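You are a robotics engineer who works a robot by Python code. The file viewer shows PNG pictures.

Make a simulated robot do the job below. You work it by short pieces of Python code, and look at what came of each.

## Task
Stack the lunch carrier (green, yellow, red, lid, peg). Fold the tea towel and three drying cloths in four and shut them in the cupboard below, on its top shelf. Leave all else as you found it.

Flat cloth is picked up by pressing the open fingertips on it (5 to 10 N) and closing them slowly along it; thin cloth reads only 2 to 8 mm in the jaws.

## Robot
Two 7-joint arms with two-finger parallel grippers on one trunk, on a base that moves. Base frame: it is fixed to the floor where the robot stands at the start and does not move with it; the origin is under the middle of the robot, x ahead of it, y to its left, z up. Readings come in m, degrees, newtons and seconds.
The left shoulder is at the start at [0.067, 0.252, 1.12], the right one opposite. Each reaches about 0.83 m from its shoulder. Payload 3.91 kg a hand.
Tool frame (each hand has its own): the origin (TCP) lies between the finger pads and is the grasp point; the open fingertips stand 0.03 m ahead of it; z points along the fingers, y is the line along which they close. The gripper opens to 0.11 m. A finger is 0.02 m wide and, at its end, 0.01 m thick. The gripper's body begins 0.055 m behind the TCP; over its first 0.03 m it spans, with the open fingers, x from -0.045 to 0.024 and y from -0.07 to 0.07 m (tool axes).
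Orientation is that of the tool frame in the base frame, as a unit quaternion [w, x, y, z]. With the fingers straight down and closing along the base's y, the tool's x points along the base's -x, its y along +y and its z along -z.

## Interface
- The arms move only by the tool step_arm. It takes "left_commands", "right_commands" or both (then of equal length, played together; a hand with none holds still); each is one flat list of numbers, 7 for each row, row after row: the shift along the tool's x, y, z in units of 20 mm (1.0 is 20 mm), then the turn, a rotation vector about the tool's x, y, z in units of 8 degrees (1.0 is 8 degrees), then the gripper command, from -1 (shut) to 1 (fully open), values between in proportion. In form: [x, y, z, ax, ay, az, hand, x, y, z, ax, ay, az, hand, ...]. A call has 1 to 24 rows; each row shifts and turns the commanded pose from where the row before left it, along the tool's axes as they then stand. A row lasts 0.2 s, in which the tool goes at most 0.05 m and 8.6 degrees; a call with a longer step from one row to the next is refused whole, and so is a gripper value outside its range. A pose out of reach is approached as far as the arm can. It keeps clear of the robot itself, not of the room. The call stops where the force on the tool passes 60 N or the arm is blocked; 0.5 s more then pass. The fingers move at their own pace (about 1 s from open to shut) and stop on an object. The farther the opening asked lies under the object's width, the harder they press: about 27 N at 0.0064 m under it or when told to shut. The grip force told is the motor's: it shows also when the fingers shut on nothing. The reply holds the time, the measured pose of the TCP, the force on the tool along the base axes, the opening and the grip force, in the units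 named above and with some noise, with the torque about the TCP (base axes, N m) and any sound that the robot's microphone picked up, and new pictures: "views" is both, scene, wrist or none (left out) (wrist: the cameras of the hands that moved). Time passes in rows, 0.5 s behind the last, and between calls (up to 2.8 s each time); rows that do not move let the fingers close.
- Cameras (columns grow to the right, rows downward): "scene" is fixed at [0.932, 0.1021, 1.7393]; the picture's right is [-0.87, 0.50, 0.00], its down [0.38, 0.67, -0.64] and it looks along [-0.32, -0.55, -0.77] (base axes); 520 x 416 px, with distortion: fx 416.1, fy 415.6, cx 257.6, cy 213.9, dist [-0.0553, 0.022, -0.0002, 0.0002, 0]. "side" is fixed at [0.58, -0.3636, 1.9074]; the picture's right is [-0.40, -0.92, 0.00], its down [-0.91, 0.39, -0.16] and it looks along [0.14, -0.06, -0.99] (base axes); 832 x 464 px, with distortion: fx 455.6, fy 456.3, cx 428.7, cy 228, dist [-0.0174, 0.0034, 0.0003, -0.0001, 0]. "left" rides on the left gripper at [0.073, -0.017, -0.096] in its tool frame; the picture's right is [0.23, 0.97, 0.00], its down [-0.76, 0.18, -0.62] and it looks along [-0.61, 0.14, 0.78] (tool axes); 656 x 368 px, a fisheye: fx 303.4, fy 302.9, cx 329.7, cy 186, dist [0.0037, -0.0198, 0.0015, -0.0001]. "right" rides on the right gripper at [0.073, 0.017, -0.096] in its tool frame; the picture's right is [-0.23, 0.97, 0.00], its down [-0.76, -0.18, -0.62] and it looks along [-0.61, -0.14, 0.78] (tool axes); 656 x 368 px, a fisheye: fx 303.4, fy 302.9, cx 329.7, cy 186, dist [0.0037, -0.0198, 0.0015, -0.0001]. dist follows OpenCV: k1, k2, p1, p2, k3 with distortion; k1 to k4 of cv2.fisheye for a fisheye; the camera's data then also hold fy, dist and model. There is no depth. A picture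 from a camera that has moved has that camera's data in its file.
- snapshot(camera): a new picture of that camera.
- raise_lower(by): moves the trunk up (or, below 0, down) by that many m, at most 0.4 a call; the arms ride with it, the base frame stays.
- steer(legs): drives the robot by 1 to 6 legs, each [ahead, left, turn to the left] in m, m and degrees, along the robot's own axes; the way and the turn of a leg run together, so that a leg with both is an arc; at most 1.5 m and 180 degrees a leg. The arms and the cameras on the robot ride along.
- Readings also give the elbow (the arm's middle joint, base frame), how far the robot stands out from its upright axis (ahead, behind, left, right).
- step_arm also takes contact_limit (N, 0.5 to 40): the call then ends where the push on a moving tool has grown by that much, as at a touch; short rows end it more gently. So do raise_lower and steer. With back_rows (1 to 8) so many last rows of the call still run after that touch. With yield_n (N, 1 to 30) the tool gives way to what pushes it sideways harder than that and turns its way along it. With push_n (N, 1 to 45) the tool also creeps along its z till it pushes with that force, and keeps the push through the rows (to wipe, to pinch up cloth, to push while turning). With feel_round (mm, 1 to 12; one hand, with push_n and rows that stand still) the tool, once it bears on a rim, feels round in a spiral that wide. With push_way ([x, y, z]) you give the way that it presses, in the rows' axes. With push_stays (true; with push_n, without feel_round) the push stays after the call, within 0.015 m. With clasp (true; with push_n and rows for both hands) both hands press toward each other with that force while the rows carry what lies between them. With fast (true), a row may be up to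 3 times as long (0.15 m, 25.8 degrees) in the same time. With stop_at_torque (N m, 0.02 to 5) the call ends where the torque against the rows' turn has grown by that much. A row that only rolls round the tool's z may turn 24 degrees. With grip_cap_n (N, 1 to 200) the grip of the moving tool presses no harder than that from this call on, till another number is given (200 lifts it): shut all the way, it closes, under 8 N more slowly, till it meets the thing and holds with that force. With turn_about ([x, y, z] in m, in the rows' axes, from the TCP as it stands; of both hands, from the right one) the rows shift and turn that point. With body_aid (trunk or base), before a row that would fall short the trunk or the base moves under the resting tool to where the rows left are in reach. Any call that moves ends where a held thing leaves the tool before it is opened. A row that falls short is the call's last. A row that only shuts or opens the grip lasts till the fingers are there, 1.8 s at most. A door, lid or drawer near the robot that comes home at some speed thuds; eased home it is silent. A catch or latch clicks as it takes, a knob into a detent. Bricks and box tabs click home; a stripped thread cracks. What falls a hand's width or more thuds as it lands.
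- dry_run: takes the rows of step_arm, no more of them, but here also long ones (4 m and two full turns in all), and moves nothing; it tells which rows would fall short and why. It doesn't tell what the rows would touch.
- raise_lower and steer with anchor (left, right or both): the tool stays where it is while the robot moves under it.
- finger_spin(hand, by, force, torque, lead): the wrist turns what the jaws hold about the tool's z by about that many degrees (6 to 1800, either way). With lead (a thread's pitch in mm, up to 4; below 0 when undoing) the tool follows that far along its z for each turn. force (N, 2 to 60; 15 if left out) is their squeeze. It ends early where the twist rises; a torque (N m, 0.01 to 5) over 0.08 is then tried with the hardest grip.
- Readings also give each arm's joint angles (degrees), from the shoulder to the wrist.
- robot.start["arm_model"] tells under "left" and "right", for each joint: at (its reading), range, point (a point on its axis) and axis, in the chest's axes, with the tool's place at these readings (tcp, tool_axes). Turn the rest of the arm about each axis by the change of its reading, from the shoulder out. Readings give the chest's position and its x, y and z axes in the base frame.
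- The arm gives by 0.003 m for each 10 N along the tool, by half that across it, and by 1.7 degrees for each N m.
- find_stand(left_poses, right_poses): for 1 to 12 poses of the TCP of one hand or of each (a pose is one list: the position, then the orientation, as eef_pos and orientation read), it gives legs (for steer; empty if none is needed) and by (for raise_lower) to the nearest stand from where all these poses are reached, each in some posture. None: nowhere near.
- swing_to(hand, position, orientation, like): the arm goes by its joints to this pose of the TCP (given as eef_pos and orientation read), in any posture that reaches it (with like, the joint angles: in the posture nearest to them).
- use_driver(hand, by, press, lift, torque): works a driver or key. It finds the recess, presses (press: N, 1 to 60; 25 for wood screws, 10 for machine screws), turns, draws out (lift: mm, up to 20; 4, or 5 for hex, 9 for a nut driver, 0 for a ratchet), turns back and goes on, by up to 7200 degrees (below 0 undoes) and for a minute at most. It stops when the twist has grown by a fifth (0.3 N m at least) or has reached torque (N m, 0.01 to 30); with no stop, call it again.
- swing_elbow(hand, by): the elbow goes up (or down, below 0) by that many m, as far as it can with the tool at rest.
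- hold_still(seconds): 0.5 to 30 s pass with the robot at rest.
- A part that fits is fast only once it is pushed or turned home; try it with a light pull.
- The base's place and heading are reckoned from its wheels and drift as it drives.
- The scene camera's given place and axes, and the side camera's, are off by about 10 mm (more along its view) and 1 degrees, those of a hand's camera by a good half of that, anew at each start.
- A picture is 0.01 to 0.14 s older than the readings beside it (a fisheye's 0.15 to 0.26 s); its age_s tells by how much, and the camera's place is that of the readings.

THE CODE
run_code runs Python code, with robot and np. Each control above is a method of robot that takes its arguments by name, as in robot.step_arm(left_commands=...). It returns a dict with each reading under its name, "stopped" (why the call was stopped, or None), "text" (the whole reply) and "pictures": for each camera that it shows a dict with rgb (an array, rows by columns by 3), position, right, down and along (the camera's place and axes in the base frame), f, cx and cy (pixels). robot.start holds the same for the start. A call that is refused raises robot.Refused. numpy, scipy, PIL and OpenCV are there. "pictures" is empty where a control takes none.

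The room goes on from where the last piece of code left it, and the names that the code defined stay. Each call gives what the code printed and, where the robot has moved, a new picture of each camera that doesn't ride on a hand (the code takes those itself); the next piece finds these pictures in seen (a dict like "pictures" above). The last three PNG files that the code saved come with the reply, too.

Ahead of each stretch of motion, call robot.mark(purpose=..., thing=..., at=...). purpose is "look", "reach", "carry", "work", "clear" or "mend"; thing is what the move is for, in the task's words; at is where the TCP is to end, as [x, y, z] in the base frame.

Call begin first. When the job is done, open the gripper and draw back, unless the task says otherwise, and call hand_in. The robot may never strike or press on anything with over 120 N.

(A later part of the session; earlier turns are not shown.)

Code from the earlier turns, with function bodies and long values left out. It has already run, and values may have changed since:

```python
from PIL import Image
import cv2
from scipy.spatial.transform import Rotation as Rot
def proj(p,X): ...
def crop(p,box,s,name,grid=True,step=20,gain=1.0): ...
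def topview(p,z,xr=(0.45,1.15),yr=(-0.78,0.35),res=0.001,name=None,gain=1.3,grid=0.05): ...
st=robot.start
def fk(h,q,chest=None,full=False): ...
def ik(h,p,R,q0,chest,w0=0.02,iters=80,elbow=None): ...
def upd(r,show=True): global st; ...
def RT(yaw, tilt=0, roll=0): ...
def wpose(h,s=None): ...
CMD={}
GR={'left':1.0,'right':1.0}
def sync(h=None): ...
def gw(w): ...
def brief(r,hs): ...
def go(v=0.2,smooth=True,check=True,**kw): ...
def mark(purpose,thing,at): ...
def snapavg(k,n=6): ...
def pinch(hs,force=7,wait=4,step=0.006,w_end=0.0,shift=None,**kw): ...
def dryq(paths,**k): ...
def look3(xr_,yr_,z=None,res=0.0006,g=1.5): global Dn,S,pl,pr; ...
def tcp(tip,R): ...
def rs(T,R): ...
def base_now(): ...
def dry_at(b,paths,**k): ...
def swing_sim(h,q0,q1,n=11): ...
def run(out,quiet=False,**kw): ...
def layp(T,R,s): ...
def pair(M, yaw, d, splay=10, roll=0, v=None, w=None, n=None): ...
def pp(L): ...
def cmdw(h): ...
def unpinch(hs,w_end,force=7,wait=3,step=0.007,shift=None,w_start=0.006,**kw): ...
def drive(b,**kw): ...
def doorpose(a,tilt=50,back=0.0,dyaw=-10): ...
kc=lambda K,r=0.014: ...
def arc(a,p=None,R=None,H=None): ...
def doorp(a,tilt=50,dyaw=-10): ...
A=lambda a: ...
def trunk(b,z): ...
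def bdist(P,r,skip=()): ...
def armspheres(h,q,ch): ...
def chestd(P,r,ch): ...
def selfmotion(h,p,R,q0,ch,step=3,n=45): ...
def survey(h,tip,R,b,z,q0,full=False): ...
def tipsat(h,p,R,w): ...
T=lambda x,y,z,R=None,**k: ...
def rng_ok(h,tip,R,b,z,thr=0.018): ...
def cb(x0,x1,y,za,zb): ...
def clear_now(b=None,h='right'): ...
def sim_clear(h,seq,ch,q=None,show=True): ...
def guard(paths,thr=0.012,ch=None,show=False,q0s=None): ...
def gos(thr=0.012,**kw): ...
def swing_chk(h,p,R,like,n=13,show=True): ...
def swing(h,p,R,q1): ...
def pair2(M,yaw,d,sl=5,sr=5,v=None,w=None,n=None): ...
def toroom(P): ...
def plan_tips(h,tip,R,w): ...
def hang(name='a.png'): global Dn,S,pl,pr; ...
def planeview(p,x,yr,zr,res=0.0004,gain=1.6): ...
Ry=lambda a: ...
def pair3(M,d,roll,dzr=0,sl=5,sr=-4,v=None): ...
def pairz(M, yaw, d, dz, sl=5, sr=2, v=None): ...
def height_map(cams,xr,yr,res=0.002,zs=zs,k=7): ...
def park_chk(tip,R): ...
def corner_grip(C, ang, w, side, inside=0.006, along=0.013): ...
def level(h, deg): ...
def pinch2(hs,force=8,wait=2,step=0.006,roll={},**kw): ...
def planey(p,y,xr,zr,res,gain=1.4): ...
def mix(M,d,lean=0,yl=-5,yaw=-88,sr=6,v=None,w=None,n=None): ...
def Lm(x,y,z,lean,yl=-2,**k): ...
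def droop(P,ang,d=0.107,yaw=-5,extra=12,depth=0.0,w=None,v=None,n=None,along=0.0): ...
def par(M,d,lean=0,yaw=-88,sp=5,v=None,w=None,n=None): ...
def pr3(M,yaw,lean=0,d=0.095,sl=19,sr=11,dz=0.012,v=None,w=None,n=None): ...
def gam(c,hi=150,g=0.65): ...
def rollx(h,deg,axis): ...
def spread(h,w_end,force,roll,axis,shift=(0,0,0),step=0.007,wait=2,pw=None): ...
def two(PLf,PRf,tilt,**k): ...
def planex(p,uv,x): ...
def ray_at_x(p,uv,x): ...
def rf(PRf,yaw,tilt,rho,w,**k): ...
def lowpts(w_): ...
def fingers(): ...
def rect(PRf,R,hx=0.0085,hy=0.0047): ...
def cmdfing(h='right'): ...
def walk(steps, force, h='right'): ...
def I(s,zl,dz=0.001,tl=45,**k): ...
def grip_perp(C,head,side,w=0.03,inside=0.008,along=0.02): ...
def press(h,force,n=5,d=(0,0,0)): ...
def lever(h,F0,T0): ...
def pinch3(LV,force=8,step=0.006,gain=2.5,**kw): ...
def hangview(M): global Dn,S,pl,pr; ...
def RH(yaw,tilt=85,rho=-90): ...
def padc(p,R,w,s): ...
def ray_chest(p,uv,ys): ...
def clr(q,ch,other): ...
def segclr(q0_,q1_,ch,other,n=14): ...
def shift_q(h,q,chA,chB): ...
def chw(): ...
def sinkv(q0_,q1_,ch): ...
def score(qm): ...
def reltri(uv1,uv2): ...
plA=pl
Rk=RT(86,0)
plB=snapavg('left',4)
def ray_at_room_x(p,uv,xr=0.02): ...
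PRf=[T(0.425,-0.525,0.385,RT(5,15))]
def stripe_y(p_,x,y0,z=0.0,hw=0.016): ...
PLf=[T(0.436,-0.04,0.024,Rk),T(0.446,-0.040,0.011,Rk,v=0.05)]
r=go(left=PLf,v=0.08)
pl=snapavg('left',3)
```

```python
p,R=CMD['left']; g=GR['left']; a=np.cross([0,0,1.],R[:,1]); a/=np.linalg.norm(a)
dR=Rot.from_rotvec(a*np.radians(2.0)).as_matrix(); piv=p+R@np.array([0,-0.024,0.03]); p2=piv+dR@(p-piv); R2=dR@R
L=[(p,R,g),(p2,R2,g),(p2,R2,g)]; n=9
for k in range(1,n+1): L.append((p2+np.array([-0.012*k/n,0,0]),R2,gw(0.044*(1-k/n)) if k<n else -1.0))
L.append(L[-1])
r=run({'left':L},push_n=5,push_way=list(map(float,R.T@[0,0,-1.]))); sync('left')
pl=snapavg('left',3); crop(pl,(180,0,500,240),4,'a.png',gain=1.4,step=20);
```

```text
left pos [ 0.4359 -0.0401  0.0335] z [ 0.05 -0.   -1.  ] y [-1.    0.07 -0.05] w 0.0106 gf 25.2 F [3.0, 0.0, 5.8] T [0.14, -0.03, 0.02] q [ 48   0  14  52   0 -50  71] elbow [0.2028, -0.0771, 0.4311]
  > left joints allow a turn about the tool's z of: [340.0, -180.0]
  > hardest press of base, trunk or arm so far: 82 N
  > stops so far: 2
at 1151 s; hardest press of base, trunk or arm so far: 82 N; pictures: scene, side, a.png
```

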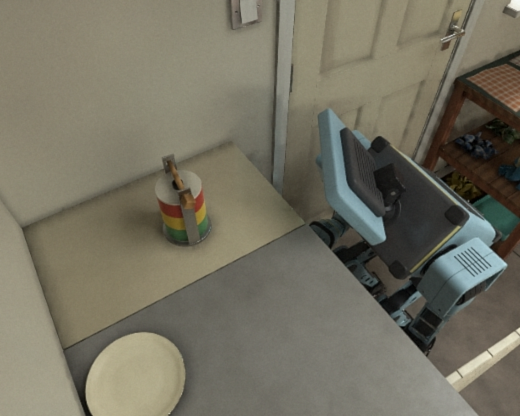

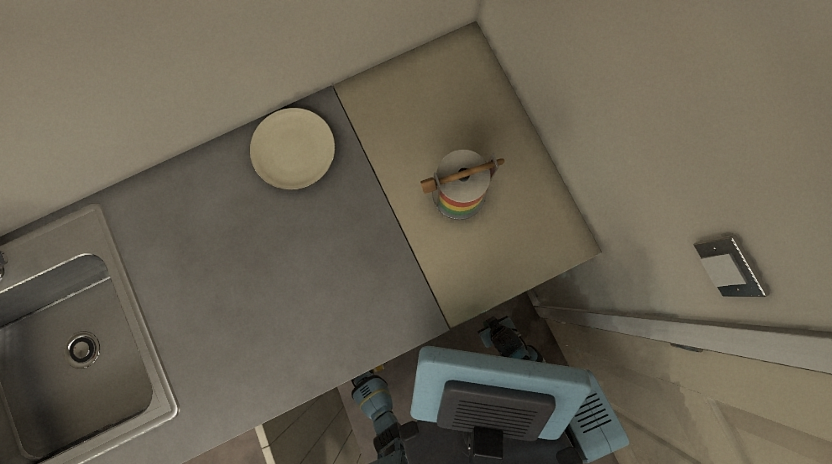

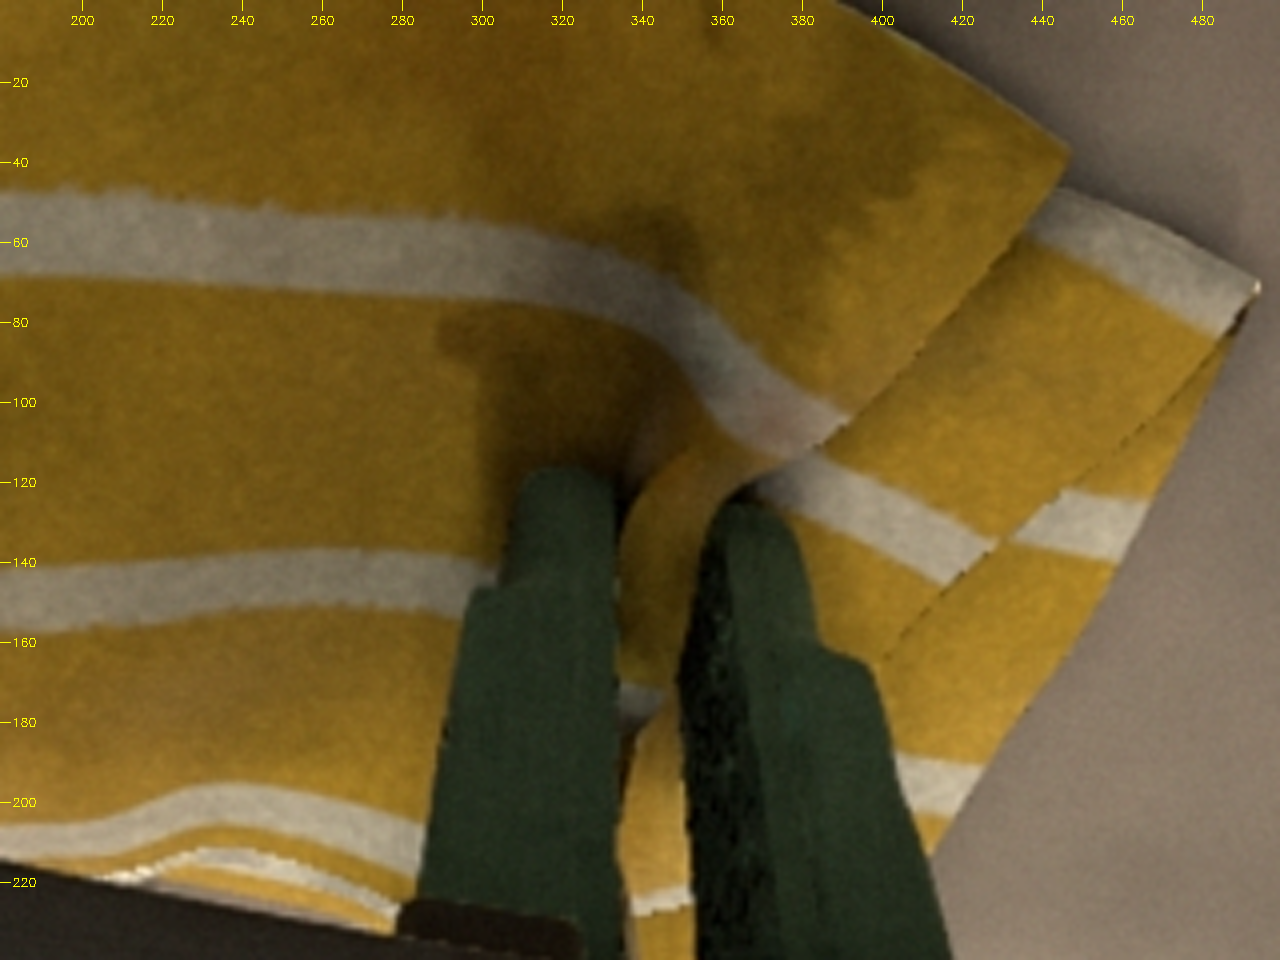

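```python
PLf=[T(0.432,-0.042,0.03,Rk,v=0.08),T(0.415,-0.05,0.10,Rk,v=0.12)]
print(guard({'left':PLf},0.02,ch=chw(),show=True))
mark('mend','yellow drying cloth (fallen on the floor)',PLf[-1]['p'])
r=go(left=PLf,v=0.12); assert 'leant' not in r['text'] and not r['stopped']
pl=snapavg('left',3); pr=snapavg('right',3)
Image.fromarray(np.hstack([crop(pl,(180,0,500,240),3,None,gain=1.4,step=20),crop(pr,(476,0,656,180),4,None,gain=1.4,step=20)])).save('a.png')
```

```text
left 0 [ 0.432 -0.042  0.06 ] min 0.050 door10 [ 45  -1  14  63  -1 -60  72] elbow [ 0.19 -0.1   0.43] err 0.000
   left 1 [ 0.415 -0.05   0.13 ] min 0.055 door10 [ 36  -4  13  87  -1 -74  72] elbow [ 0.14 -0.12  0.43] err 0.000
(np.float64(0.050182172962307495), 'left0door10')
left pos [ 0.4129 -0.0503  0.128 ] z [-0.01 -0.   -1.  ] y [-1.    0.07  0.01] w 0.0099 gf 23.4 F [0.6, -0.3, -0.1] T [0.02, 0.09, 0.0] q [ 36  -4  14  86  -2 -74  72] elbow [0.1331, -0.101, 0.4321]
  > left joints allow a turn about the tool's z of: [360.0, -10.0]
  > hardest press of base, trunk or arm so far: 82 N
  > stops so far: 2
at 1153 s; hardest press of base, trunk or arm so far: 82 N; pictures: scene, side, a.png
```

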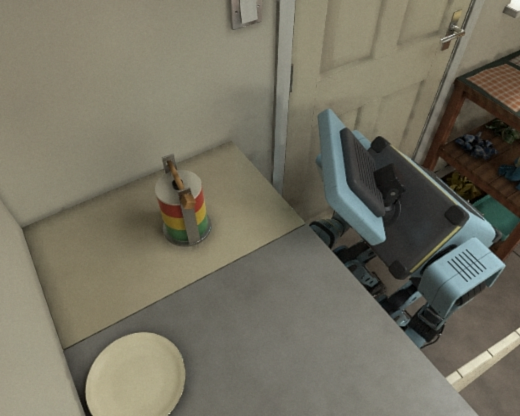

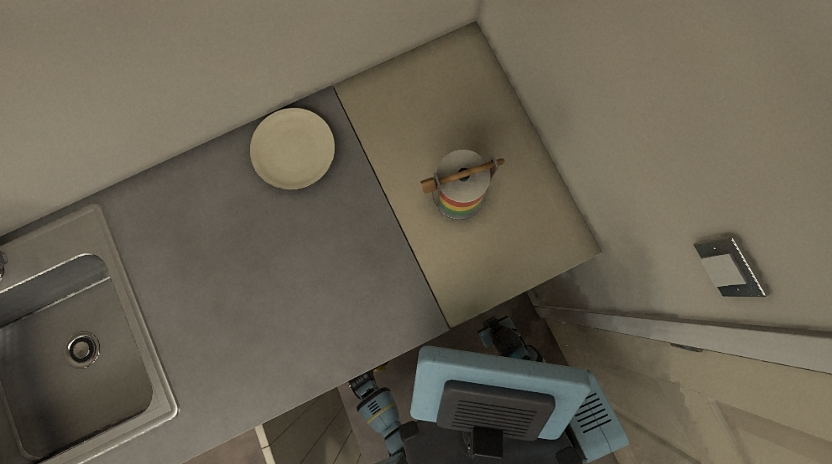

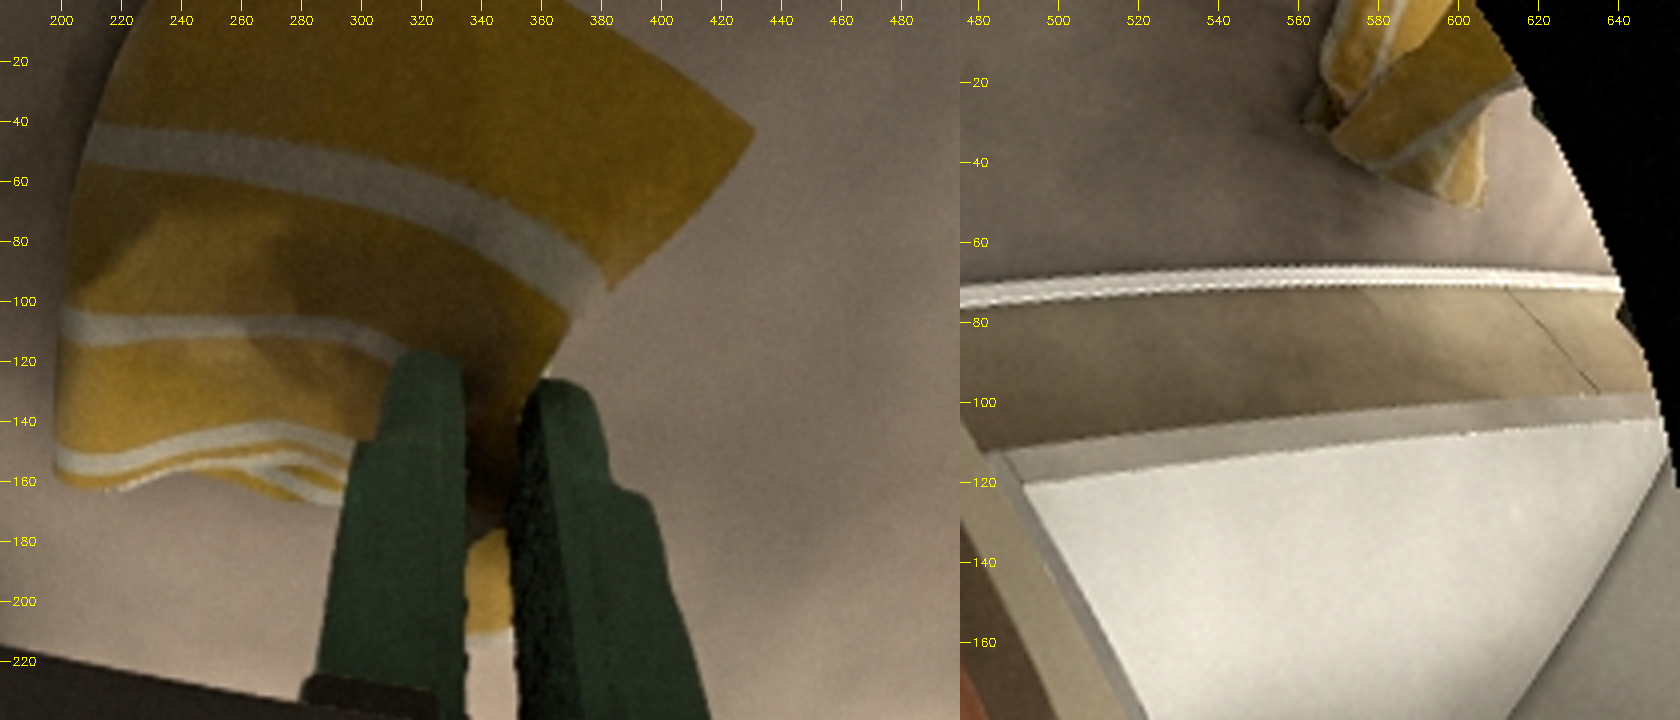

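```python
cp,cR=chw(); qa=np.array(st['left_joint angles']); qr=np.array(st['right_joint angles'])
for z in (0.9,1.0,1.1,1.178):
    ch=trunk(base_now(),z); ch=(ch[0]+[np.interp(z,[0.86,1.04],[0.028,0]),0,0],ch[1]); ql=shift_q('left',qa,(cp,cR),ch); qq=shift_q('right',qr,(cp,cR),ch)
    print(z,ql.round(),'L %.3f %s'%bdist(*armspheres('left',ql,ch)),qq.round(),'R %.3f %s'%bdist(*armspheres('right',qq,ch)))
mark('mend','yellow drying cloth (fallen on the floor)',wpose('left')[0]+[0,0,0.4])
r=robot.raise_lower(by=0.4); upd(r,False); sync(); brief(r,['left','right']); print(r['stopped'],chw()[0],st['stands out'])
pl=snapavg('left',3); pr=snapavg('right',3); D1=snapavg('side',3)
Image.fromarray(np.vstack([gam(crop(pl,(0,0,656,300),2,None,step=50),hi=200,g=0.75),gam(crop(pr,(0,0,656,300),2,None,step=50),hi=200,g=0.75)])).save('a.png')
```

```text
0.9 [ 37.  -4.  14.  79.  -3. -74.  72.] L 0.059 door10 [ 28.   4. -17. 127.  -3. -98.  12.] R 0.073 wall0
1.0 [ 37.  -3.  14.  74.  -3. -74.  73.] L 0.059 door10 [ 28.   4. -17. 123.  -2. -98.  12.] R 0.074 wall0
1.1 [ 34.  -3.  14.  70.  -4. -73.  73.] L 0.059 door10 [ 25.   4. -16. 119.  -1. -98.  12.] R 0.071 counter10
1.178 [ 30.  -3.  15.  66.  -5. -72.  73.] L 0.059 door10 [ 20.   4. -17. 116.   0. -97.  12.] R 0.065 counter14
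left pos [ 0.4122 -0.0501  0.5271] z [-0.01 -0.   -1.  ] y [-1.    0.07  0.01] w 0.0099 gf 22.8 F [1.1, -0.5, -0.4] T [0.05, 0.15, 0.0] q [ 30  -7  22  66 -10 -71  68] elbow [0.1429, -0.1138, 0.846]
right pos [ 0.417  -0.5259  0.7368] z [ 0.25  0.03 -0.97] y [-0.09  1.    0.01] w 0.0167 gf 0.0 F [-1.0, -1.5, -1.5] T [0.2, -0.18, 0.07] q [ 19   2 -15 116  -1 -97  10] elbow [0.081, -0.5929, 0.8379]
  > hardest press of base, trunk or arm so far: 82 N
  > stops so far: 2
None [ 0.0608 -0.3532  1.1798] [0.45, 0.28, 0.35, 0.32]
at 1160 s; hardest press of base, trunk or arm so far: 82 N; pictures: scene, side, a.png
```

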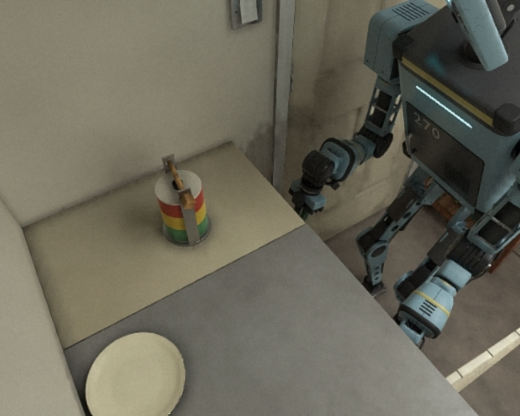

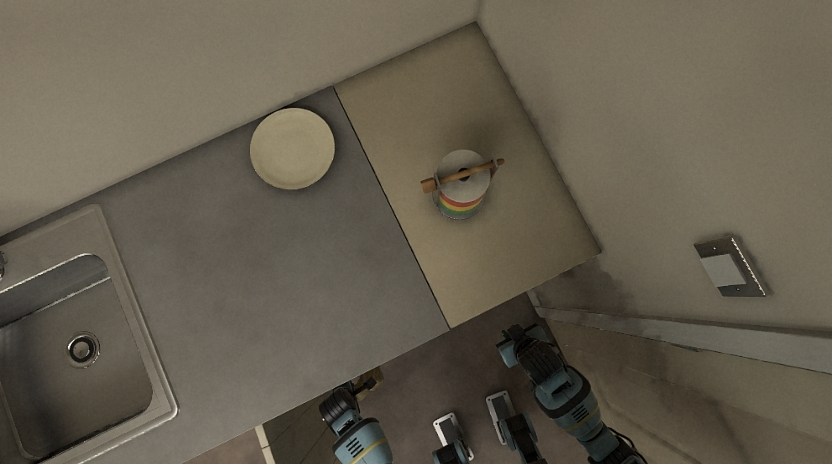

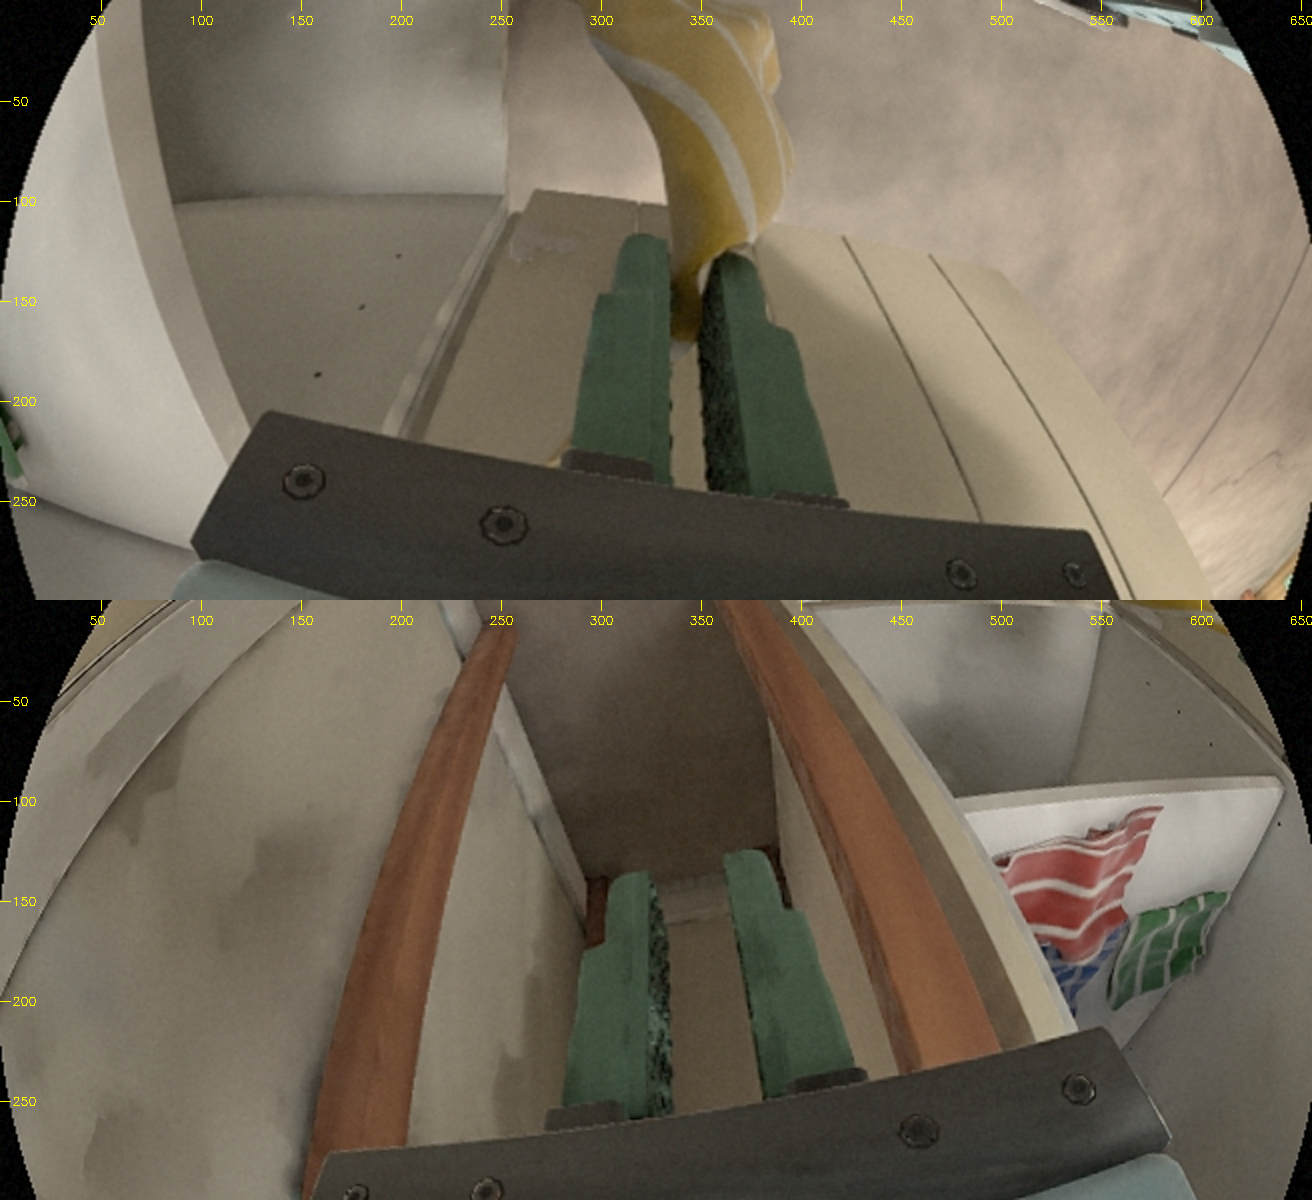

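```python
chU=trunk(base_now(),1.212); qa=shift_q('left',np.array(st['left_joint angles']),chw(),chU); qr=shift_q('right',np.array(st['right_joint angles']),chw(),chU)
PU=[T(0.375,-0.15,0.66,RT(55,0)),T(0.36,-0.25,0.82,RT(5,8)),T(0.37,-0.31,0.95,RT(-50,12)),T(0.41,-0.33,1.03,RT(-92,12))]
guard({'left':PU},None,ch=chU,show=True,q0s={'left':qa})
PU0=[dict(w_,p=w_['p']-[0,0,0.032]) for w_ in PU]; print(dryq({'left':PU0}))
```

```text
left 0 [ 0.375 -0.15   0.69 ] min 0.041 counter10 [ 15 -15   5 101 -14 -95  47] elbow [ 0.07 -0.18  0.88] err 0.000
   left 1 [ 0.356 -0.25   0.85 ] min 0.056 counter10 [  13  -20  -18  125  -27 -115    7] elbow [ 0.06 -0.23  0.9 ] err 0.000
   left 2 [ 0.366 -0.305  0.979] min 0.097 counter13 [  16  -23  -27  131  -21 -115  -39] elbow [ 0.07 -0.24  0.9 ] err 0.056
   left 3 [ 0.41  -0.324  1.059] min 0.102 counter13 [  34  -23  -23  117   -5 -115  -68] elbow [ 0.17 -0.24  0.92] err 0.110
every row is in reach
at 1162 s; hardest press of base, trunk or arm so far: 82 N; pictures: scene, side
```

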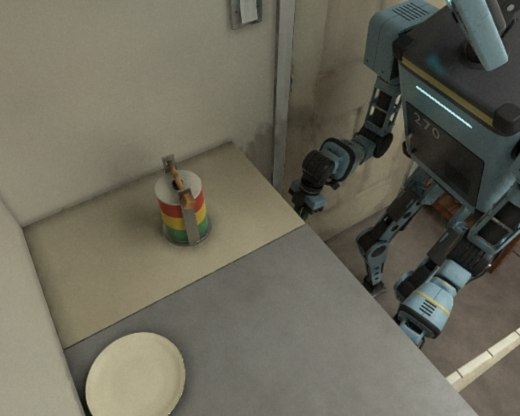

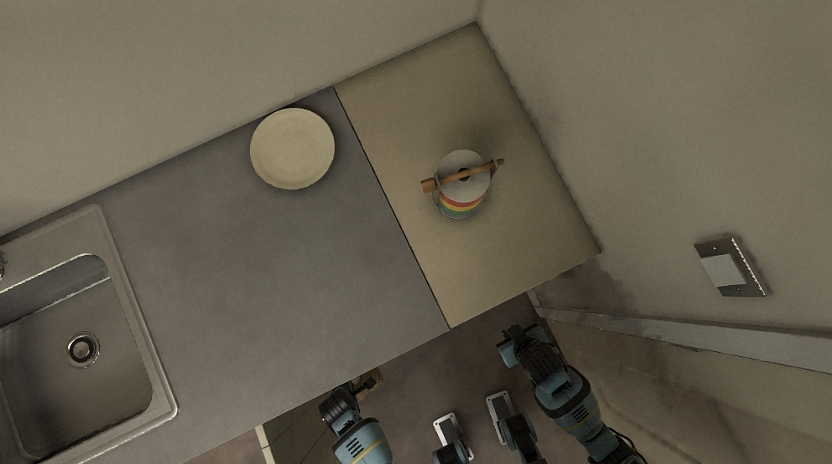

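```python
oth=armspheres('right',qr,chU)
def tiltmax(q0_,q1_,ch): return max(np.degrees(np.arccos(-fk('left',q0_+(q1_-q0_)*t,ch)[1][2,2])) for t in np.linspace(0,1,9))
for tip,Rt_ in (((0.41,-0.33,1.03),RT(-92,12)),((0.40,-0.33,1.03),RT(-60,25))):
    Q=selfmotion('left',tcp(tip,Rt_),Rt_,np.array([116,20,-95,115,90,-80,-10.]),chU,step=2,n=40)
    for q in Q[::7]: print(q.round(),armspheres('left',q,chU)[0][4].round(2),'%.3f %s'%clr(q,chU,oth)[0],'| direct',segclr(qa,q,chU,oth),round(tiltmax(qa,q,chU)))
```

```text
[ 164.    0. -145.  115.  163.  -31.  -49.] [ 0.27 -0.12  1.46] 0.080 chest | direct ((np.float64(-0.04080835206523631), 'counter10'), np.float64(0.294246557484198)) 73
[ 158.    7. -138.  115.  144.  -36.  -33.] [ 0.29 -0.08  1.44] 0.089 chest | direct ((np.float64(-0.038), 'counter14'), np.float64(0.2970884327079913)) 70
[ 150.   15. -128.  115.  127.  -44.  -20.] [ 0.32 -0.04  1.41] 0.099 chest | direct ((np.float64(-0.045), 'counter11'), np.float64(0.29543145363892914)) 66
[ 138.   22. -115.  115.  113.  -56.  -11.] [ 0.35 -0.    1.35] 0.108 chest | direct ((np.float64(-0.045), 'counter11'), np.float64(0.2981661073754529)) 62
[124.  26. -99. 115. 103. -70.  -6.] [0.36 0.02 1.28] 0.118 chest | direct ((np.float64(-0.056126365274976775), 'counter10'), np.float64(0.2885370075212898)) 56
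[109.  26. -83. 115.  94. -84.  -4.] [0.37 0.02 1.21] 0.119 counter15 | direct ((np.float64(-0.06), 'counter10'), np.float64(0.27248669185261154)) 49
[ 95.  23. -67. 115.  85. -99.  -4.] [0.37 0.   1.14] 0.119 counter15 | direct ((np.float64(-0.06), 'counter10'), np.float64(0.24642680069178088)) 42
[  81.   15.  -52.  115.   76. -115.   -7.] [ 0.36 -0.04  1.07] 0.107 chest | direct ((np.float64(-0.05610494663968563), 'counter10'), np.float64(0.210116228243817)) 35
[ 169.    3. -147.  129.  139.   -6.    5.] [ 0.25 -0.1   1.48] 0.088 chest | direct ((np.float64(-0.04973124041177329), 'counter10'), np.float64(0.3256965958108301)) 86
[ 167.    6. -145.  129.  119.   -9.   24.] [ 0.26 -0.09  1.47] 0.093 chest | direct ((np.float64(-0.04833921343434383), 'counter10'), np.float64(0.3302669460582433)) 85
[ 161.   13. -138.  129.  101.  -19.   38.] [ 0.28 -0.04  1.45] 0.103 chest | direct ((np.float64(-0.04439071465654537), 'counter10'), np.float64(0.3317656240865677)) 83
[ 149.   23. -126.  129.   91.  -35.   42.] [0.31 0.01 1.39] 0.117 chest | direct ((np.float64(-0.038), 'counter14'), np.float64(0.3314348705252572)) 78
[ 134.   30. -111.  129.   85.  -51.   41.] [0.34 0.04 1.32] 0.125 counter15 | direct ((np.float64(-0.045), 'counter11'), np.float64(0.32854715725675226)) 71
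[118.  34. -94. 129.  81. -66.  39.] [0.35 0.06 1.25] 0.125 counter15 | direct ((np.float64(-0.0515180199772351), 'counter10'), np.float64(0.3134789585290884)) 63
[102.  33. -78. 129.  76. -80.  36.] [0.35 0.05 1.17] 0.125 counter15 | direct ((np.float64(-0.06), 'counter10'), np.float64(0.29597248866817144)) 55
[ 86.  28. -62. 129.  70. -95.  31.] [0.35 0.03 1.1 ] 0.125 counter15 | direct ((np.float64(-0.06), 'counter10'), np.float64(0.2643153819379749)) 48
[  73.   19.  -48.  129.   62. -109.   25.] [ 0.33 -0.01  1.03] 0.113 chest | direct ((np.float64(-0.05332780858942171), 'counter10'), np.float64(0.22510730621213274)) 40
at 1162 s; hardest press of base, trunk or arm so far: 82 N; pictures: none, as the robot has not moved
```

```python
def q_after(h,path,q,ch):
    p0,R0=fk(h,q,ch)
    for w_ in path:
        rv=Rot.from_matrix(w_['R']@R0.T).as_rotvec()
        for t in np.linspace(0,1,9)[1:]: q=ik(h,p0+(w_['p']-p0)*t,Rot.from_rotvec(rv*t).as_matrix()@R0,q,ch,w0=0.0,iters=25)[0]
        p0,R0=w_['p'],w_['R']
    return q
PU=[T(0.36,-0.13,0.64,RT(55,5)),T(0.36,-0.2,0.80,RT(10,22)),T(0.385,-0.24,0.93,RT(-25,38))]
guard({'left':PU},None,ch=chU,show=True,q0s={'left':qa}); q1=q_after('left',PU,qa,chU)
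Q=selfmotion('left',tcp((0.41,-0.33,1.03),RT(-92,12)),RT(-92,12),np.array([116,20,-95,115,90,-80,-10.]),chU,step=2,n=40)
for q in Q[21::5]: print(q.round(),segclr(q1,q,chU,oth),round(tiltmax(q1,q,chU)),round(sinkv(q1,q,chU),3))
print(dryq({'left':[dict(w_,p=w_['p']-[0,0,0.032]) for w_ in PU]}))
```

```text
left 0 [ 0.359 -0.132  0.67 ] min 0.060 counter10 [ 11 -14   4 101 -16 -88  48] elbow [ 0.04 -0.18  0.88] err 0.000
   left 1 [ 0.349 -0.202  0.828] min 0.089 counter14 [  5  -5 -21 132 -20 -99  20] elbow [ 0.01 -0.14  0.88] err 0.000
   left 2 [ 0.368 -0.232  0.954] min 0.113 counter13 [  17   -7  -19  141   -2 -105  -10] elbow [ 0.08 -0.15  0.88] err 0.029
[ 138.   22. -115.  115.  113.  -56.  -11.] ((np.float64(0.009357570814548778), 'chest'), np.float64(0.1715297346618022)) 57 0.0
[ 128.   25. -104.  115.  105.  -66.   -7.] ((np.float64(0.009357570814548778), 'chest'), np.float64(0.13670234327917996)) 54 0.0
[118.  26. -92. 115.  99. -76.  -5.] ((np.float64(0.009357570814548778), 'chest'), np.float64(0.10739770689974383)) 51 0.0
[107.  26. -81. 115.  93. -87.  -4.] ((np.float64(0.009357570814548778), 'chest'), np.float64(0.08427160281370837)) 48 0.0
[ 97.  23. -69. 115.  87. -97.  -4.] ((np.float64(0.009357570814548778), 'chest'), np.float64(0.06718487887624588)) 45 0.0
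[  87.   19.  -58.  115.   80. -108.   -5.] ((np.float64(0.009357570814548778), 'chest'), np.float64(0.05531956411420729)) 42 0.0
left hand would fall short: row 17, 18, 19 (row 17: joint 4 at its end ; short by 0.012 m and 3.0 degrees; the last pose is in reach with the trunk moved by 0.05 m)
at 1163 s; hardest press of base, trunk or arm so far: 82 N; pictures: scene, side
```

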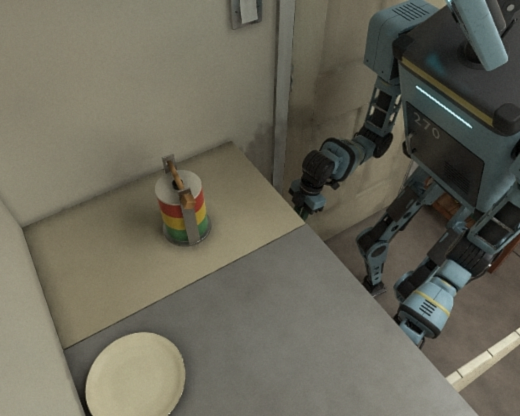

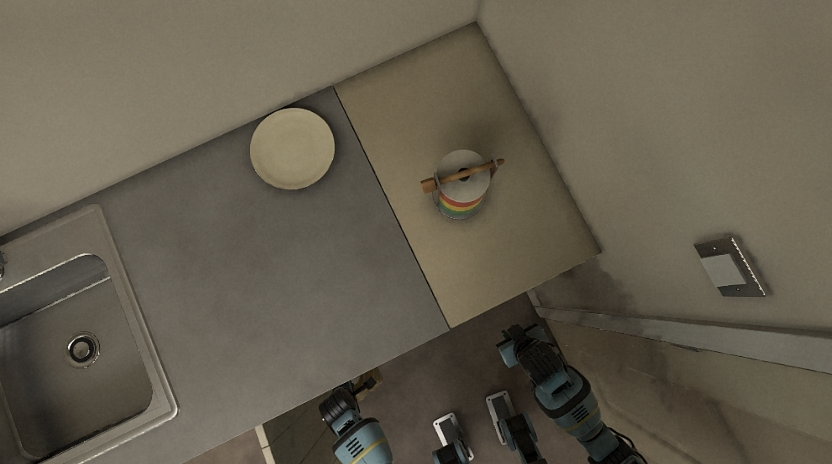

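```python
qT=[q for q in Q if abs(q[2]+72)<3][0]
for end in ((0.38,-0.21,0.83),(0.39,-0.22,0.86)):
    PU=[T(0.36,-0.125,0.64,RT(55,5)),T(0.365,-0.18,0.76,RT(20,18)),T(*end,RT(-5,26))]
    guard({'left':PU},None,ch=chU,show=True,q0s={'left':qa}); q1=q_after('left',PU,qa,chU)
    for t in np.linspace(0,1,7):
        q=q1+(qT-q1)*t; P_,r_=armspheres('left',q,chU); p_,R_=fk('left',q,chU); print('  %.2f'%t,p_.round(2),R_[:,2].round(2),'elbow',P_[4].round(2),'%.3f %s'%bdist(np.vstack([P_,p_+0.02*R_[:,2]]),np.append(r_,0.035)))
    print(dryq({'left':[dict(w_,p=w_['p']-[0,0,0.032]) for w_ in PU]}))
```

```text
left 0 [ 0.359 -0.127  0.67 ] min 0.060 counter10 [ 11 -13   5 101 -16 -88  47] elbow [ 0.04 -0.18  0.88] err 0.000
   left 1 [ 0.356 -0.183  0.789] min 0.086 counter14 [  5  -7 -15 125 -20 -96  27] elbow [ 0.01 -0.15  0.88] err 0.000
   left 2 [ 0.367 -0.209  0.857] min 0.102 counter14 [   9   -1  -21  135  -11 -100   10] elbow [ 0.03 -0.12  0.87] err 0.000
  0.00 [ 0.37 -0.21  0.86] [ 0.44 -0.04 -0.9 ] elbow [ 0.03 -0.12  0.87] 0.080 counter15
  0.17 [ 0.41 -0.29  0.91] [ 0.49 -0.3  -0.82] elbow [ 0.12 -0.09  0.88] 0.034 counter15
  0.33 [ 0.42 -0.35  0.96] [ 0.42 -0.46 -0.78] elbow [ 0.2  -0.07  0.9 ] 0.037 counter15
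  0.50 [ 0.41 -0.38  0.99] [ 0.3  -0.51 -0.8 ] elbow [ 0.27 -0.05  0.95] 0.062 counter15
  0.67 [ 0.41 -0.38  1.01] [ 0.18 -0.46 -0.87] elbow [ 0.33 -0.03  1.01] 0.081 counter15
  0.83 [ 0.41 -0.36  1.03] [ 0.08 -0.34 -0.94] elbow [ 0.36 -0.01  1.09] 0.096 counter15
  1.00 [ 0.41 -0.32  1.06] [-0.01 -0.21 -0.98] elbow [0.37 0.01 1.17] 0.119 counter15
every row is in reach
   left 0 [ 0.359 -0.127  0.67 ] min 0.060 counter10 [ 11 -13   5 101 -16 -88  47] elbow [ 0.04 -0.18  0.88] err 0.000
   left 1 [ 0.356 -0.183  0.789] min 0.086 counter14 [  5  -7 -15 125 -20 -96  27] elbow [ 0.01 -0.15  0.88] err 0.000
   left 2 [ 0.377 -0.219  0.887] min 0.096 counter14 [  14   -4  -23  136  -13 -107    9] elbow [ 0.06 -0.14  0.87] err 0.000
  0.00 [ 0.38 -0.22  0.89] [ 0.44 -0.04 -0.9 ] elbow [ 0.06 -0.13  0.87] 0.065 counter15
  0.17 [ 0.42 -0.29  0.94] [ 0.5  -0.28 -0.82] elbow [ 0.14 -0.11  0.88] 0.031 counter15
  0.33 [ 0.42 -0.35  0.98] [ 0.44 -0.44 -0.78] elbow [ 0.22 -0.09  0.91] 0.047 counter15
  0.50 [ 0.41 -0.38  1.  ] [ 0.32 -0.49 -0.81] elbow [ 0.28 -0.06  0.96] 0.071 counter15
  0.67 [ 0.41 -0.38  1.02] [ 0.2  -0.43 -0.88] elbow [ 0.33 -0.04  1.02] 0.086 counter15
  0.83 [ 0.41 -0.36  1.03] [ 0.09 -0.32 -0.94] elbow [ 0.36 -0.01  1.09] 0.099 counter15
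  1.00 [ 0.41 -0.32  1.06] [-0.01 -0.21 -0.98] elbow [0.37 0.01 1.17] 0.119 counter15
every row is in reach
at 1163 s; hardest press of base, trunk or arm so far: 82 N; pictures: scene, side
```

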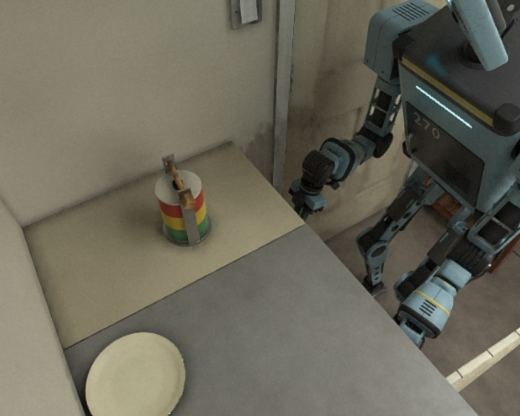

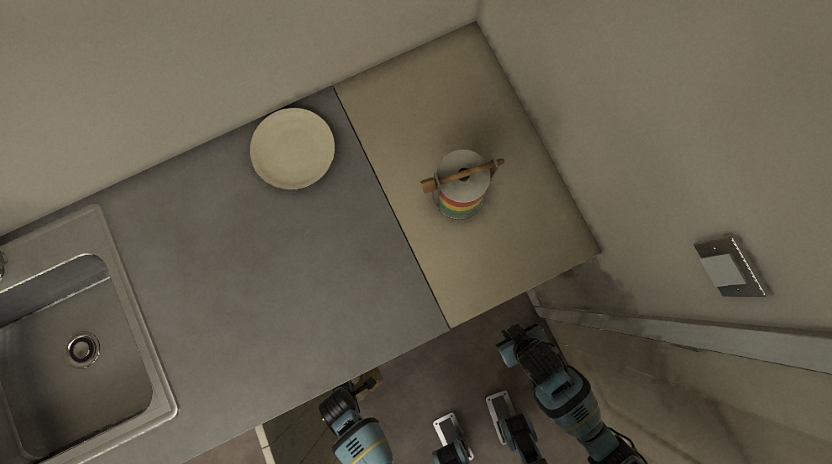

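```python
tipT=(0.39,-0.26,1.03); RtT=RT(-92,12)
Q=selfmotion('left',tcp(tipT,RtT),RtT,np.array([116,20,-95,115,90,-80,-10.]),chU,step=2,n=40); qT=min(Q,key=lambda q:abs(q[2]+66))
PU=[T(0.36,-0.11,0.64,RT(55,5)),T(0.36,-0.16,0.76,RT(20,16)),T(0.37,-0.19,0.825,RT(-5,24))]
guard({'left':PU},0.04,ch=chU,show=True,q0s={'left':qa}); q1=q_after('left',PU,qa,chU)
def showswing(q1,qT,ch):
    wst=9
    for t in np.linspace(0,1,9):
        q=q1+(qT-q1)*t; P_,r_=armspheres('left',q,ch); p_,R_=fk('left',q,ch); d_=bdist(np.vstack([P_,p_+0.02*R_[:,2]]),np.append(r_,0.035)); wst=min(wst,d_[0])
        print('  %.2f'%t,p_.round(2),R_[:,2].round(2),'elbow',P_[4].round(2),'%.3f %s'%d_)
    return wst
print(qT.round()); w_=showswing(q1,qT,chU); assert w_>0.025
mark('mend','yellow drying cloth',tcp(tipT,RtT))
r=robot.raise_lower(by=float(1.212-chw()[0][2])); upd(r,False); sync(); print(r['stopped'],'leant' in r['text'])
r=go(left=PU,v=0.2); assert 'leant' not in r['text'] and not r['stopped']
print(showswing(np.array(st['left_joint angles']),qT,chw()))
```

```text
left 0 [ 0.359 -0.112  0.67 ] min 0.060 counter10 [ 11 -12   6 102 -14 -89  46] elbow [ 0.04 -0.17  0.88] err 0.000
   left 1 [ 0.352 -0.163  0.789] min 0.085 counter10 [  6  -6 -12 126 -16 -99  25] elbow [ 0.01 -0.14  0.88] err 0.000
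   left 2 [ 0.358 -0.189  0.852] min 0.099 door4 [   8    1  -19  136   -8 -102    9] elbow [ 0.02 -0.11  0.87] err 0.000
[ 94.  36. -65. 125.  90. -98.  -6.]
  0.00 [ 0.36 -0.19  0.85] [ 0.41 -0.04 -0.91] elbow [ 0.03 -0.1   0.87] 0.090 counter15
  0.12 [ 0.39 -0.24  0.89] [ 0.46 -0.21 -0.86] elbow [ 0.09 -0.08  0.87] 0.050 counter15
  0.25 [ 0.41 -0.28  0.93] [ 0.45 -0.35 -0.82] elbow [ 0.15 -0.06  0.89] 0.035 counter15
  0.38 [ 0.41 -0.3   0.96] [ 0.39 -0.43 -0.81] elbow [ 0.2  -0.04  0.91] 0.036 door4
  0.50 [ 0.41 -0.32  0.98] [ 0.31 -0.46 -0.83] elbow [ 0.25 -0.01  0.94] 0.039 door4
  0.62 [ 0.41 -0.32  1.  ] [ 0.23 -0.44 -0.87] elbow [0.29 0.01 0.99] 0.063 door4
  0.75 [ 0.4  -0.3   1.02] [ 0.15 -0.37 -0.92] elbow [0.32 0.03 1.04] 0.089 counter15
  0.88 [ 0.4  -0.28  1.03] [ 0.07 -0.29 -0.95] elbow [0.33 0.05 1.09] 0.106 counter15
  1.00 [ 0.39 -0.25  1.06] [-0.01 -0.21 -0.98] elbow [0.34 0.07 1.14] 0.129 counter15
None False
left pos [ 0.3572 -0.1881  0.8536] z [ 0.41 -0.04 -0.91] y [ 0.09  1.   -0.01] w 0.0032 gf 5.4 F [0.9, 0.6, 0.4] T [-0.07, 0.14, -0.02] q [  10   13  -25  136   -1 -101   23] elbow [0.041, -0.0231, 0.8811]
  > left joints allow a turn about the tool's z of: [300.0, -40.0]
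  > hardest press of base, trunk or arm so far: 82 N
  > stops so far: 2
  0.00 [ 0.36 -0.19  0.85] [ 0.41 -0.04 -0.91] elbow [ 0.04 -0.04  0.88] 0.032 door4
  0.12 [ 0.38 -0.23  0.88] [ 0.43 -0.19 -0.88] elbow [ 0.1  -0.03  0.89] 0.017 door4
  0.25 [ 0.4  -0.26  0.91] [ 0.4  -0.3  -0.86] elbow [ 0.16 -0.01  0.9 ] 0.010 door4
  0.38 [ 0.41 -0.28  0.94] [ 0.35 -0.37 -0.86] elbow [0.21 0.   0.93] 0.015 door4
  0.50 [ 0.41 -0.29  0.97] [ 0.28 -0.39 -0.88] elbow [0.25 0.02 0.96] 0.036 door4
  0.62 [ 0.41 -0.29  0.99] [ 0.21 -0.38 -0.9 ] elbow [0.29 0.03 1.  ] 0.066 counter15
  0.75 [ 0.4  -0.29  1.01] [ 0.14 -0.33 -0.93] elbow [0.32 0.05 1.05] 0.085 counter15
  0.88 [ 0.4  -0.27  1.04] [ 0.07 -0.27 -0.96] elbow [0.33 0.06 1.1 ] 0.107 counter15
  1.00 [ 0.39 -0.25  1.07] [ 0.01 -0.21 -0.98] elbow [0.34 0.07 1.15] 0.134 counter15
0.010247369848980684
at 1168 s; hardest press of base, trunk or arm so far: 82 N; pictures: scene, side
```

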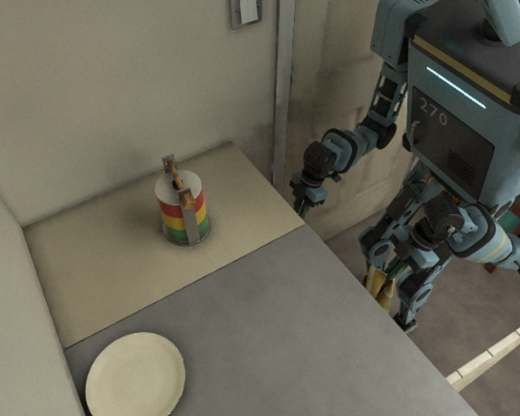

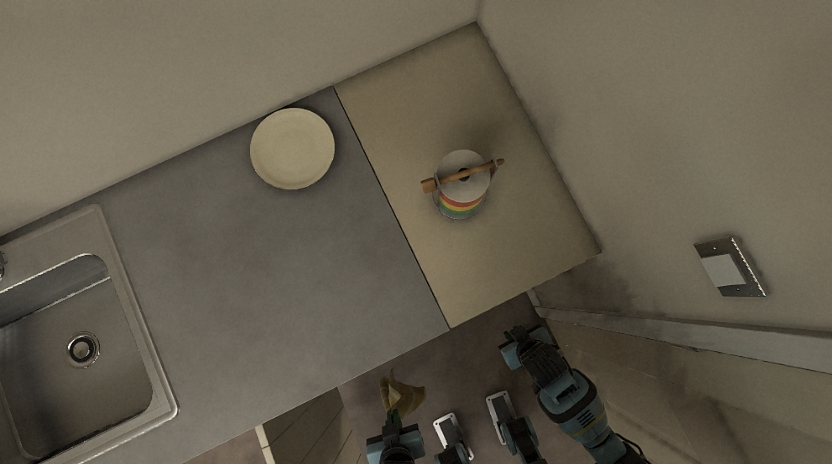

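```python
q1=np.array(st['left_joint angles']); ch=chw(); oth=armspheres('right',np.array(st['right_joint angles']),ch)
def sw_clr(q1,qT,ch):
    o=[]
    for t in np.linspace(0,1,13):
        q=q1+(qT-q1)*t; P_,r_=armspheres('left',q,ch); p_,R_=fk('left',q,ch); d_=bdist(np.vstack([P_,p_+0.02*R_[:,2]]),np.append(r_,0.035)); o.append((d_[0],d_[1],p_[1]))
    return min(o)[:2],min(x[2] for x in o)
for tipT in ((0.39,-0.33,1.03),(0.37,-0.36,1.03),(0.39,-0.36,1.06)):
  for RtT in (RT(-92,12),RT(-60,15)):
    Q=selfmotion('left',tcp(tipT,RtT),RtT,np.array([116,20,-95,115,90,-80,-10.]),ch,step=2,n=40)
    res=[(sw_clr(q1,q,ch),q) for q in Q[::2]]; b=max(res,key=lambda x:x[0][0][0]); print(tipT,b[1].round(),b[0],round(tiltmax(q1,b[1],ch)))
pl=snapavg('left',3); S1=snapavg('scene',3); D1=snapavg('side',3)
Image.fromarray(np.hstack([crop(pl,(220,0,460,240),3,None,gain=1.5),crop(S1,(340,220,460,340),6,None,gain=1.9),crop(D1,(350,344,470,464),6,None,gain=2.2)])).save('a.png')
```

```text
(0.39, -0.33, 1.03) [ 165.   -1. -144.  119.  164.  -28.  -48.] ((np.float64(0.03156049561864964), 'door4'), np.float64(-0.4844909689426853)) 52
(0.39, -0.33, 1.03) [ 170.   -4. -145.  125.  160.  -17.  -11.] ((np.float64(0.03156049561864964), 'door4'), np.float64(-0.49416429872575024)) 56
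(0.37, -0.36, 1.03) [ 165.   -3. -140.  119.  161.  -27.  -41.] ((np.float64(0.03156049561864964), 'door4'), np.float64(-0.49237055004598573)) 53
(0.37, -0.36, 1.03) [ 170.   -6. -139.  125.  151.  -17.    3.] ((np.float64(0.03156049561864964), 'door4'), np.float64(-0.5028944932212556)) 58
(0.39, -0.36, 1.06) [ 166.   -1. -139.  115.  162.  -34.  -42.] ((np.float64(0.03156049561864964), 'door4'), np.float64(-0.4849080115888841)) 50
(0.39, -0.36, 1.06) [ 170.   -1. -138.  121.  151.  -25.    1.] ((np.float64(0.03156049561864964), 'door4'), np.float64(-0.4941784926476702)) 54
at 1171 s; hardest press of base, trunk or arm so far: 82 N; pictures: none, as the robot has not moved
```

```python
tipT=(0.39,-0.33,1.03); RtT=RT(-92,12)
Q=selfmotion('left',tcp(tipT,RtT),RtT,np.array([116,20,-95,115,90,-80,-10.]),ch,step=2,n=40)
for q in Q[::4]: print(q.round(),sw_clr(q1,q,ch),segclr(q1,q,ch,oth)[1].round(2))
pl=snapavg('left',3); S1=snapavg('scene',3); D1=snapavg('side',3)
Image.fromarray(np.hstack([crop(pl,(220,0,460,240),3,None,gain=1.5),crop(S1,(340,220,460,340),6,None,gain=1.9),crop(D1,(350,344,470,464),6,None,gain=2.2)])).save('c.png')
```

```text
[ 165.   -1. -144.  119.  164.  -28.  -48.] ((np.float64(0.03156049561864964), 'door4'), np.float64(-0.4844909689426853)) 0.25
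[ 162.    3. -141.  119.  152.  -30.  -38.] ((np.float64(0.03156049561864964), 'door4'), np.float64(-0.48218093385010885)) 0.24
[ 159.    7. -137.  119.  142.  -33.  -29.] ((np.float64(0.03156049561864964), 'door4'), np.float64(-0.47614913104927226)) 0.21
[ 154.   12. -132.  119.  132.  -38.  -21.] ((np.float64(0.03156049561864964), 'door4'), np.float64(-0.4656336817388982)) 0.19
[ 149.   16. -126.  119.  122.  -44.  -14.] ((np.float64(0.03156049561864964), 'door4'), np.float64(-0.4540120743593201)) 0.16
[ 142.   20. -119.  119.  115.  -51.   -8.] ((np.float64(0.03027399956466903), 'door4'), np.float64(-0.4381416942425378)) 0.14
[ 134.   23. -111.  119.  108.  -59.   -5.] ((np.float64(0.028310263647454828), 'door4'), np.float64(-0.41939142946287483)) 0.12
[ 126.   26. -102.  119.  103.  -67.   -2.] ((np.float64(0.026810951073226466), 'door4'), np.float64(-0.40053607206831965)) 0.1
[117.  27. -93. 119.  98. -75.  -1.] ((np.float64(0.025125667844722435), 'door4'), np.float64(-0.38328217299493517)) 0.08
[108.  26. -83. 119.  93. -84.   0.] ((np.float64(0.024074541873695857), 'door4'), np.float64(-0.3664452496970403)) 0.07
[100.  25. -74. 119.  89. -92.   0.] ((np.float64(0.024221810139575722), 'door4'), np.float64(-0.3526226741711954)) 0.07
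[  91.   22.  -65.  119.   84. -101.   -0.] ((np.float64(0.025614443430678036), 'door4'), np.float64(-0.3406614573186919)) 0.06
[  83.   18.  -57.  119.   79. -110.   -2.] ((np.float64(0.027913946015712066), 'door4'), np.float64(-0.33208804261062697)) 0.05
at 1171 s; hardest press of base, trunk or arm so far: 82 N; pictures: none, as the robot has not moved
```

```python
qT=min(Q,key=lambda q:abs(q[2]+63))
mark('mend','yellow drying cloth',tcp(tipT,RtT))
r=swing('left',tcp(tipT,RtT),RtT,qT)
pl=snapavg('left',3); S1=snapavg('scene',3); D1=snapavg('side',3)
Image.fromarray(np.hstack([crop(pl,(230,0,450,220),3,None,gain=1.5),crop(S1,(300,170,410,280),6,None,gain=1.9),crop(D1,(390,330,490,440),6,None,gain=2.2)])).save('c.png')
```

```text
left pos [ 0.3904 -0.3243  1.0593] z [-0.01 -0.21 -0.98] y [ 1.   -0.04  0.  ] w 0.0034 gf 5.7 F [1.0, -0.6, -0.8] T [0.06, 0.13, -0.01] q [  89   21  -63  119   82 -104    0] elbow [0.3651, 0.013, 1.114]
  > hardest press of base, trunk or arm so far: 82 N
  > stops so far: 2
at 1175 s; hardest press of base, trunk or arm so far: 82 N; pictures: scene, side, c.png
```

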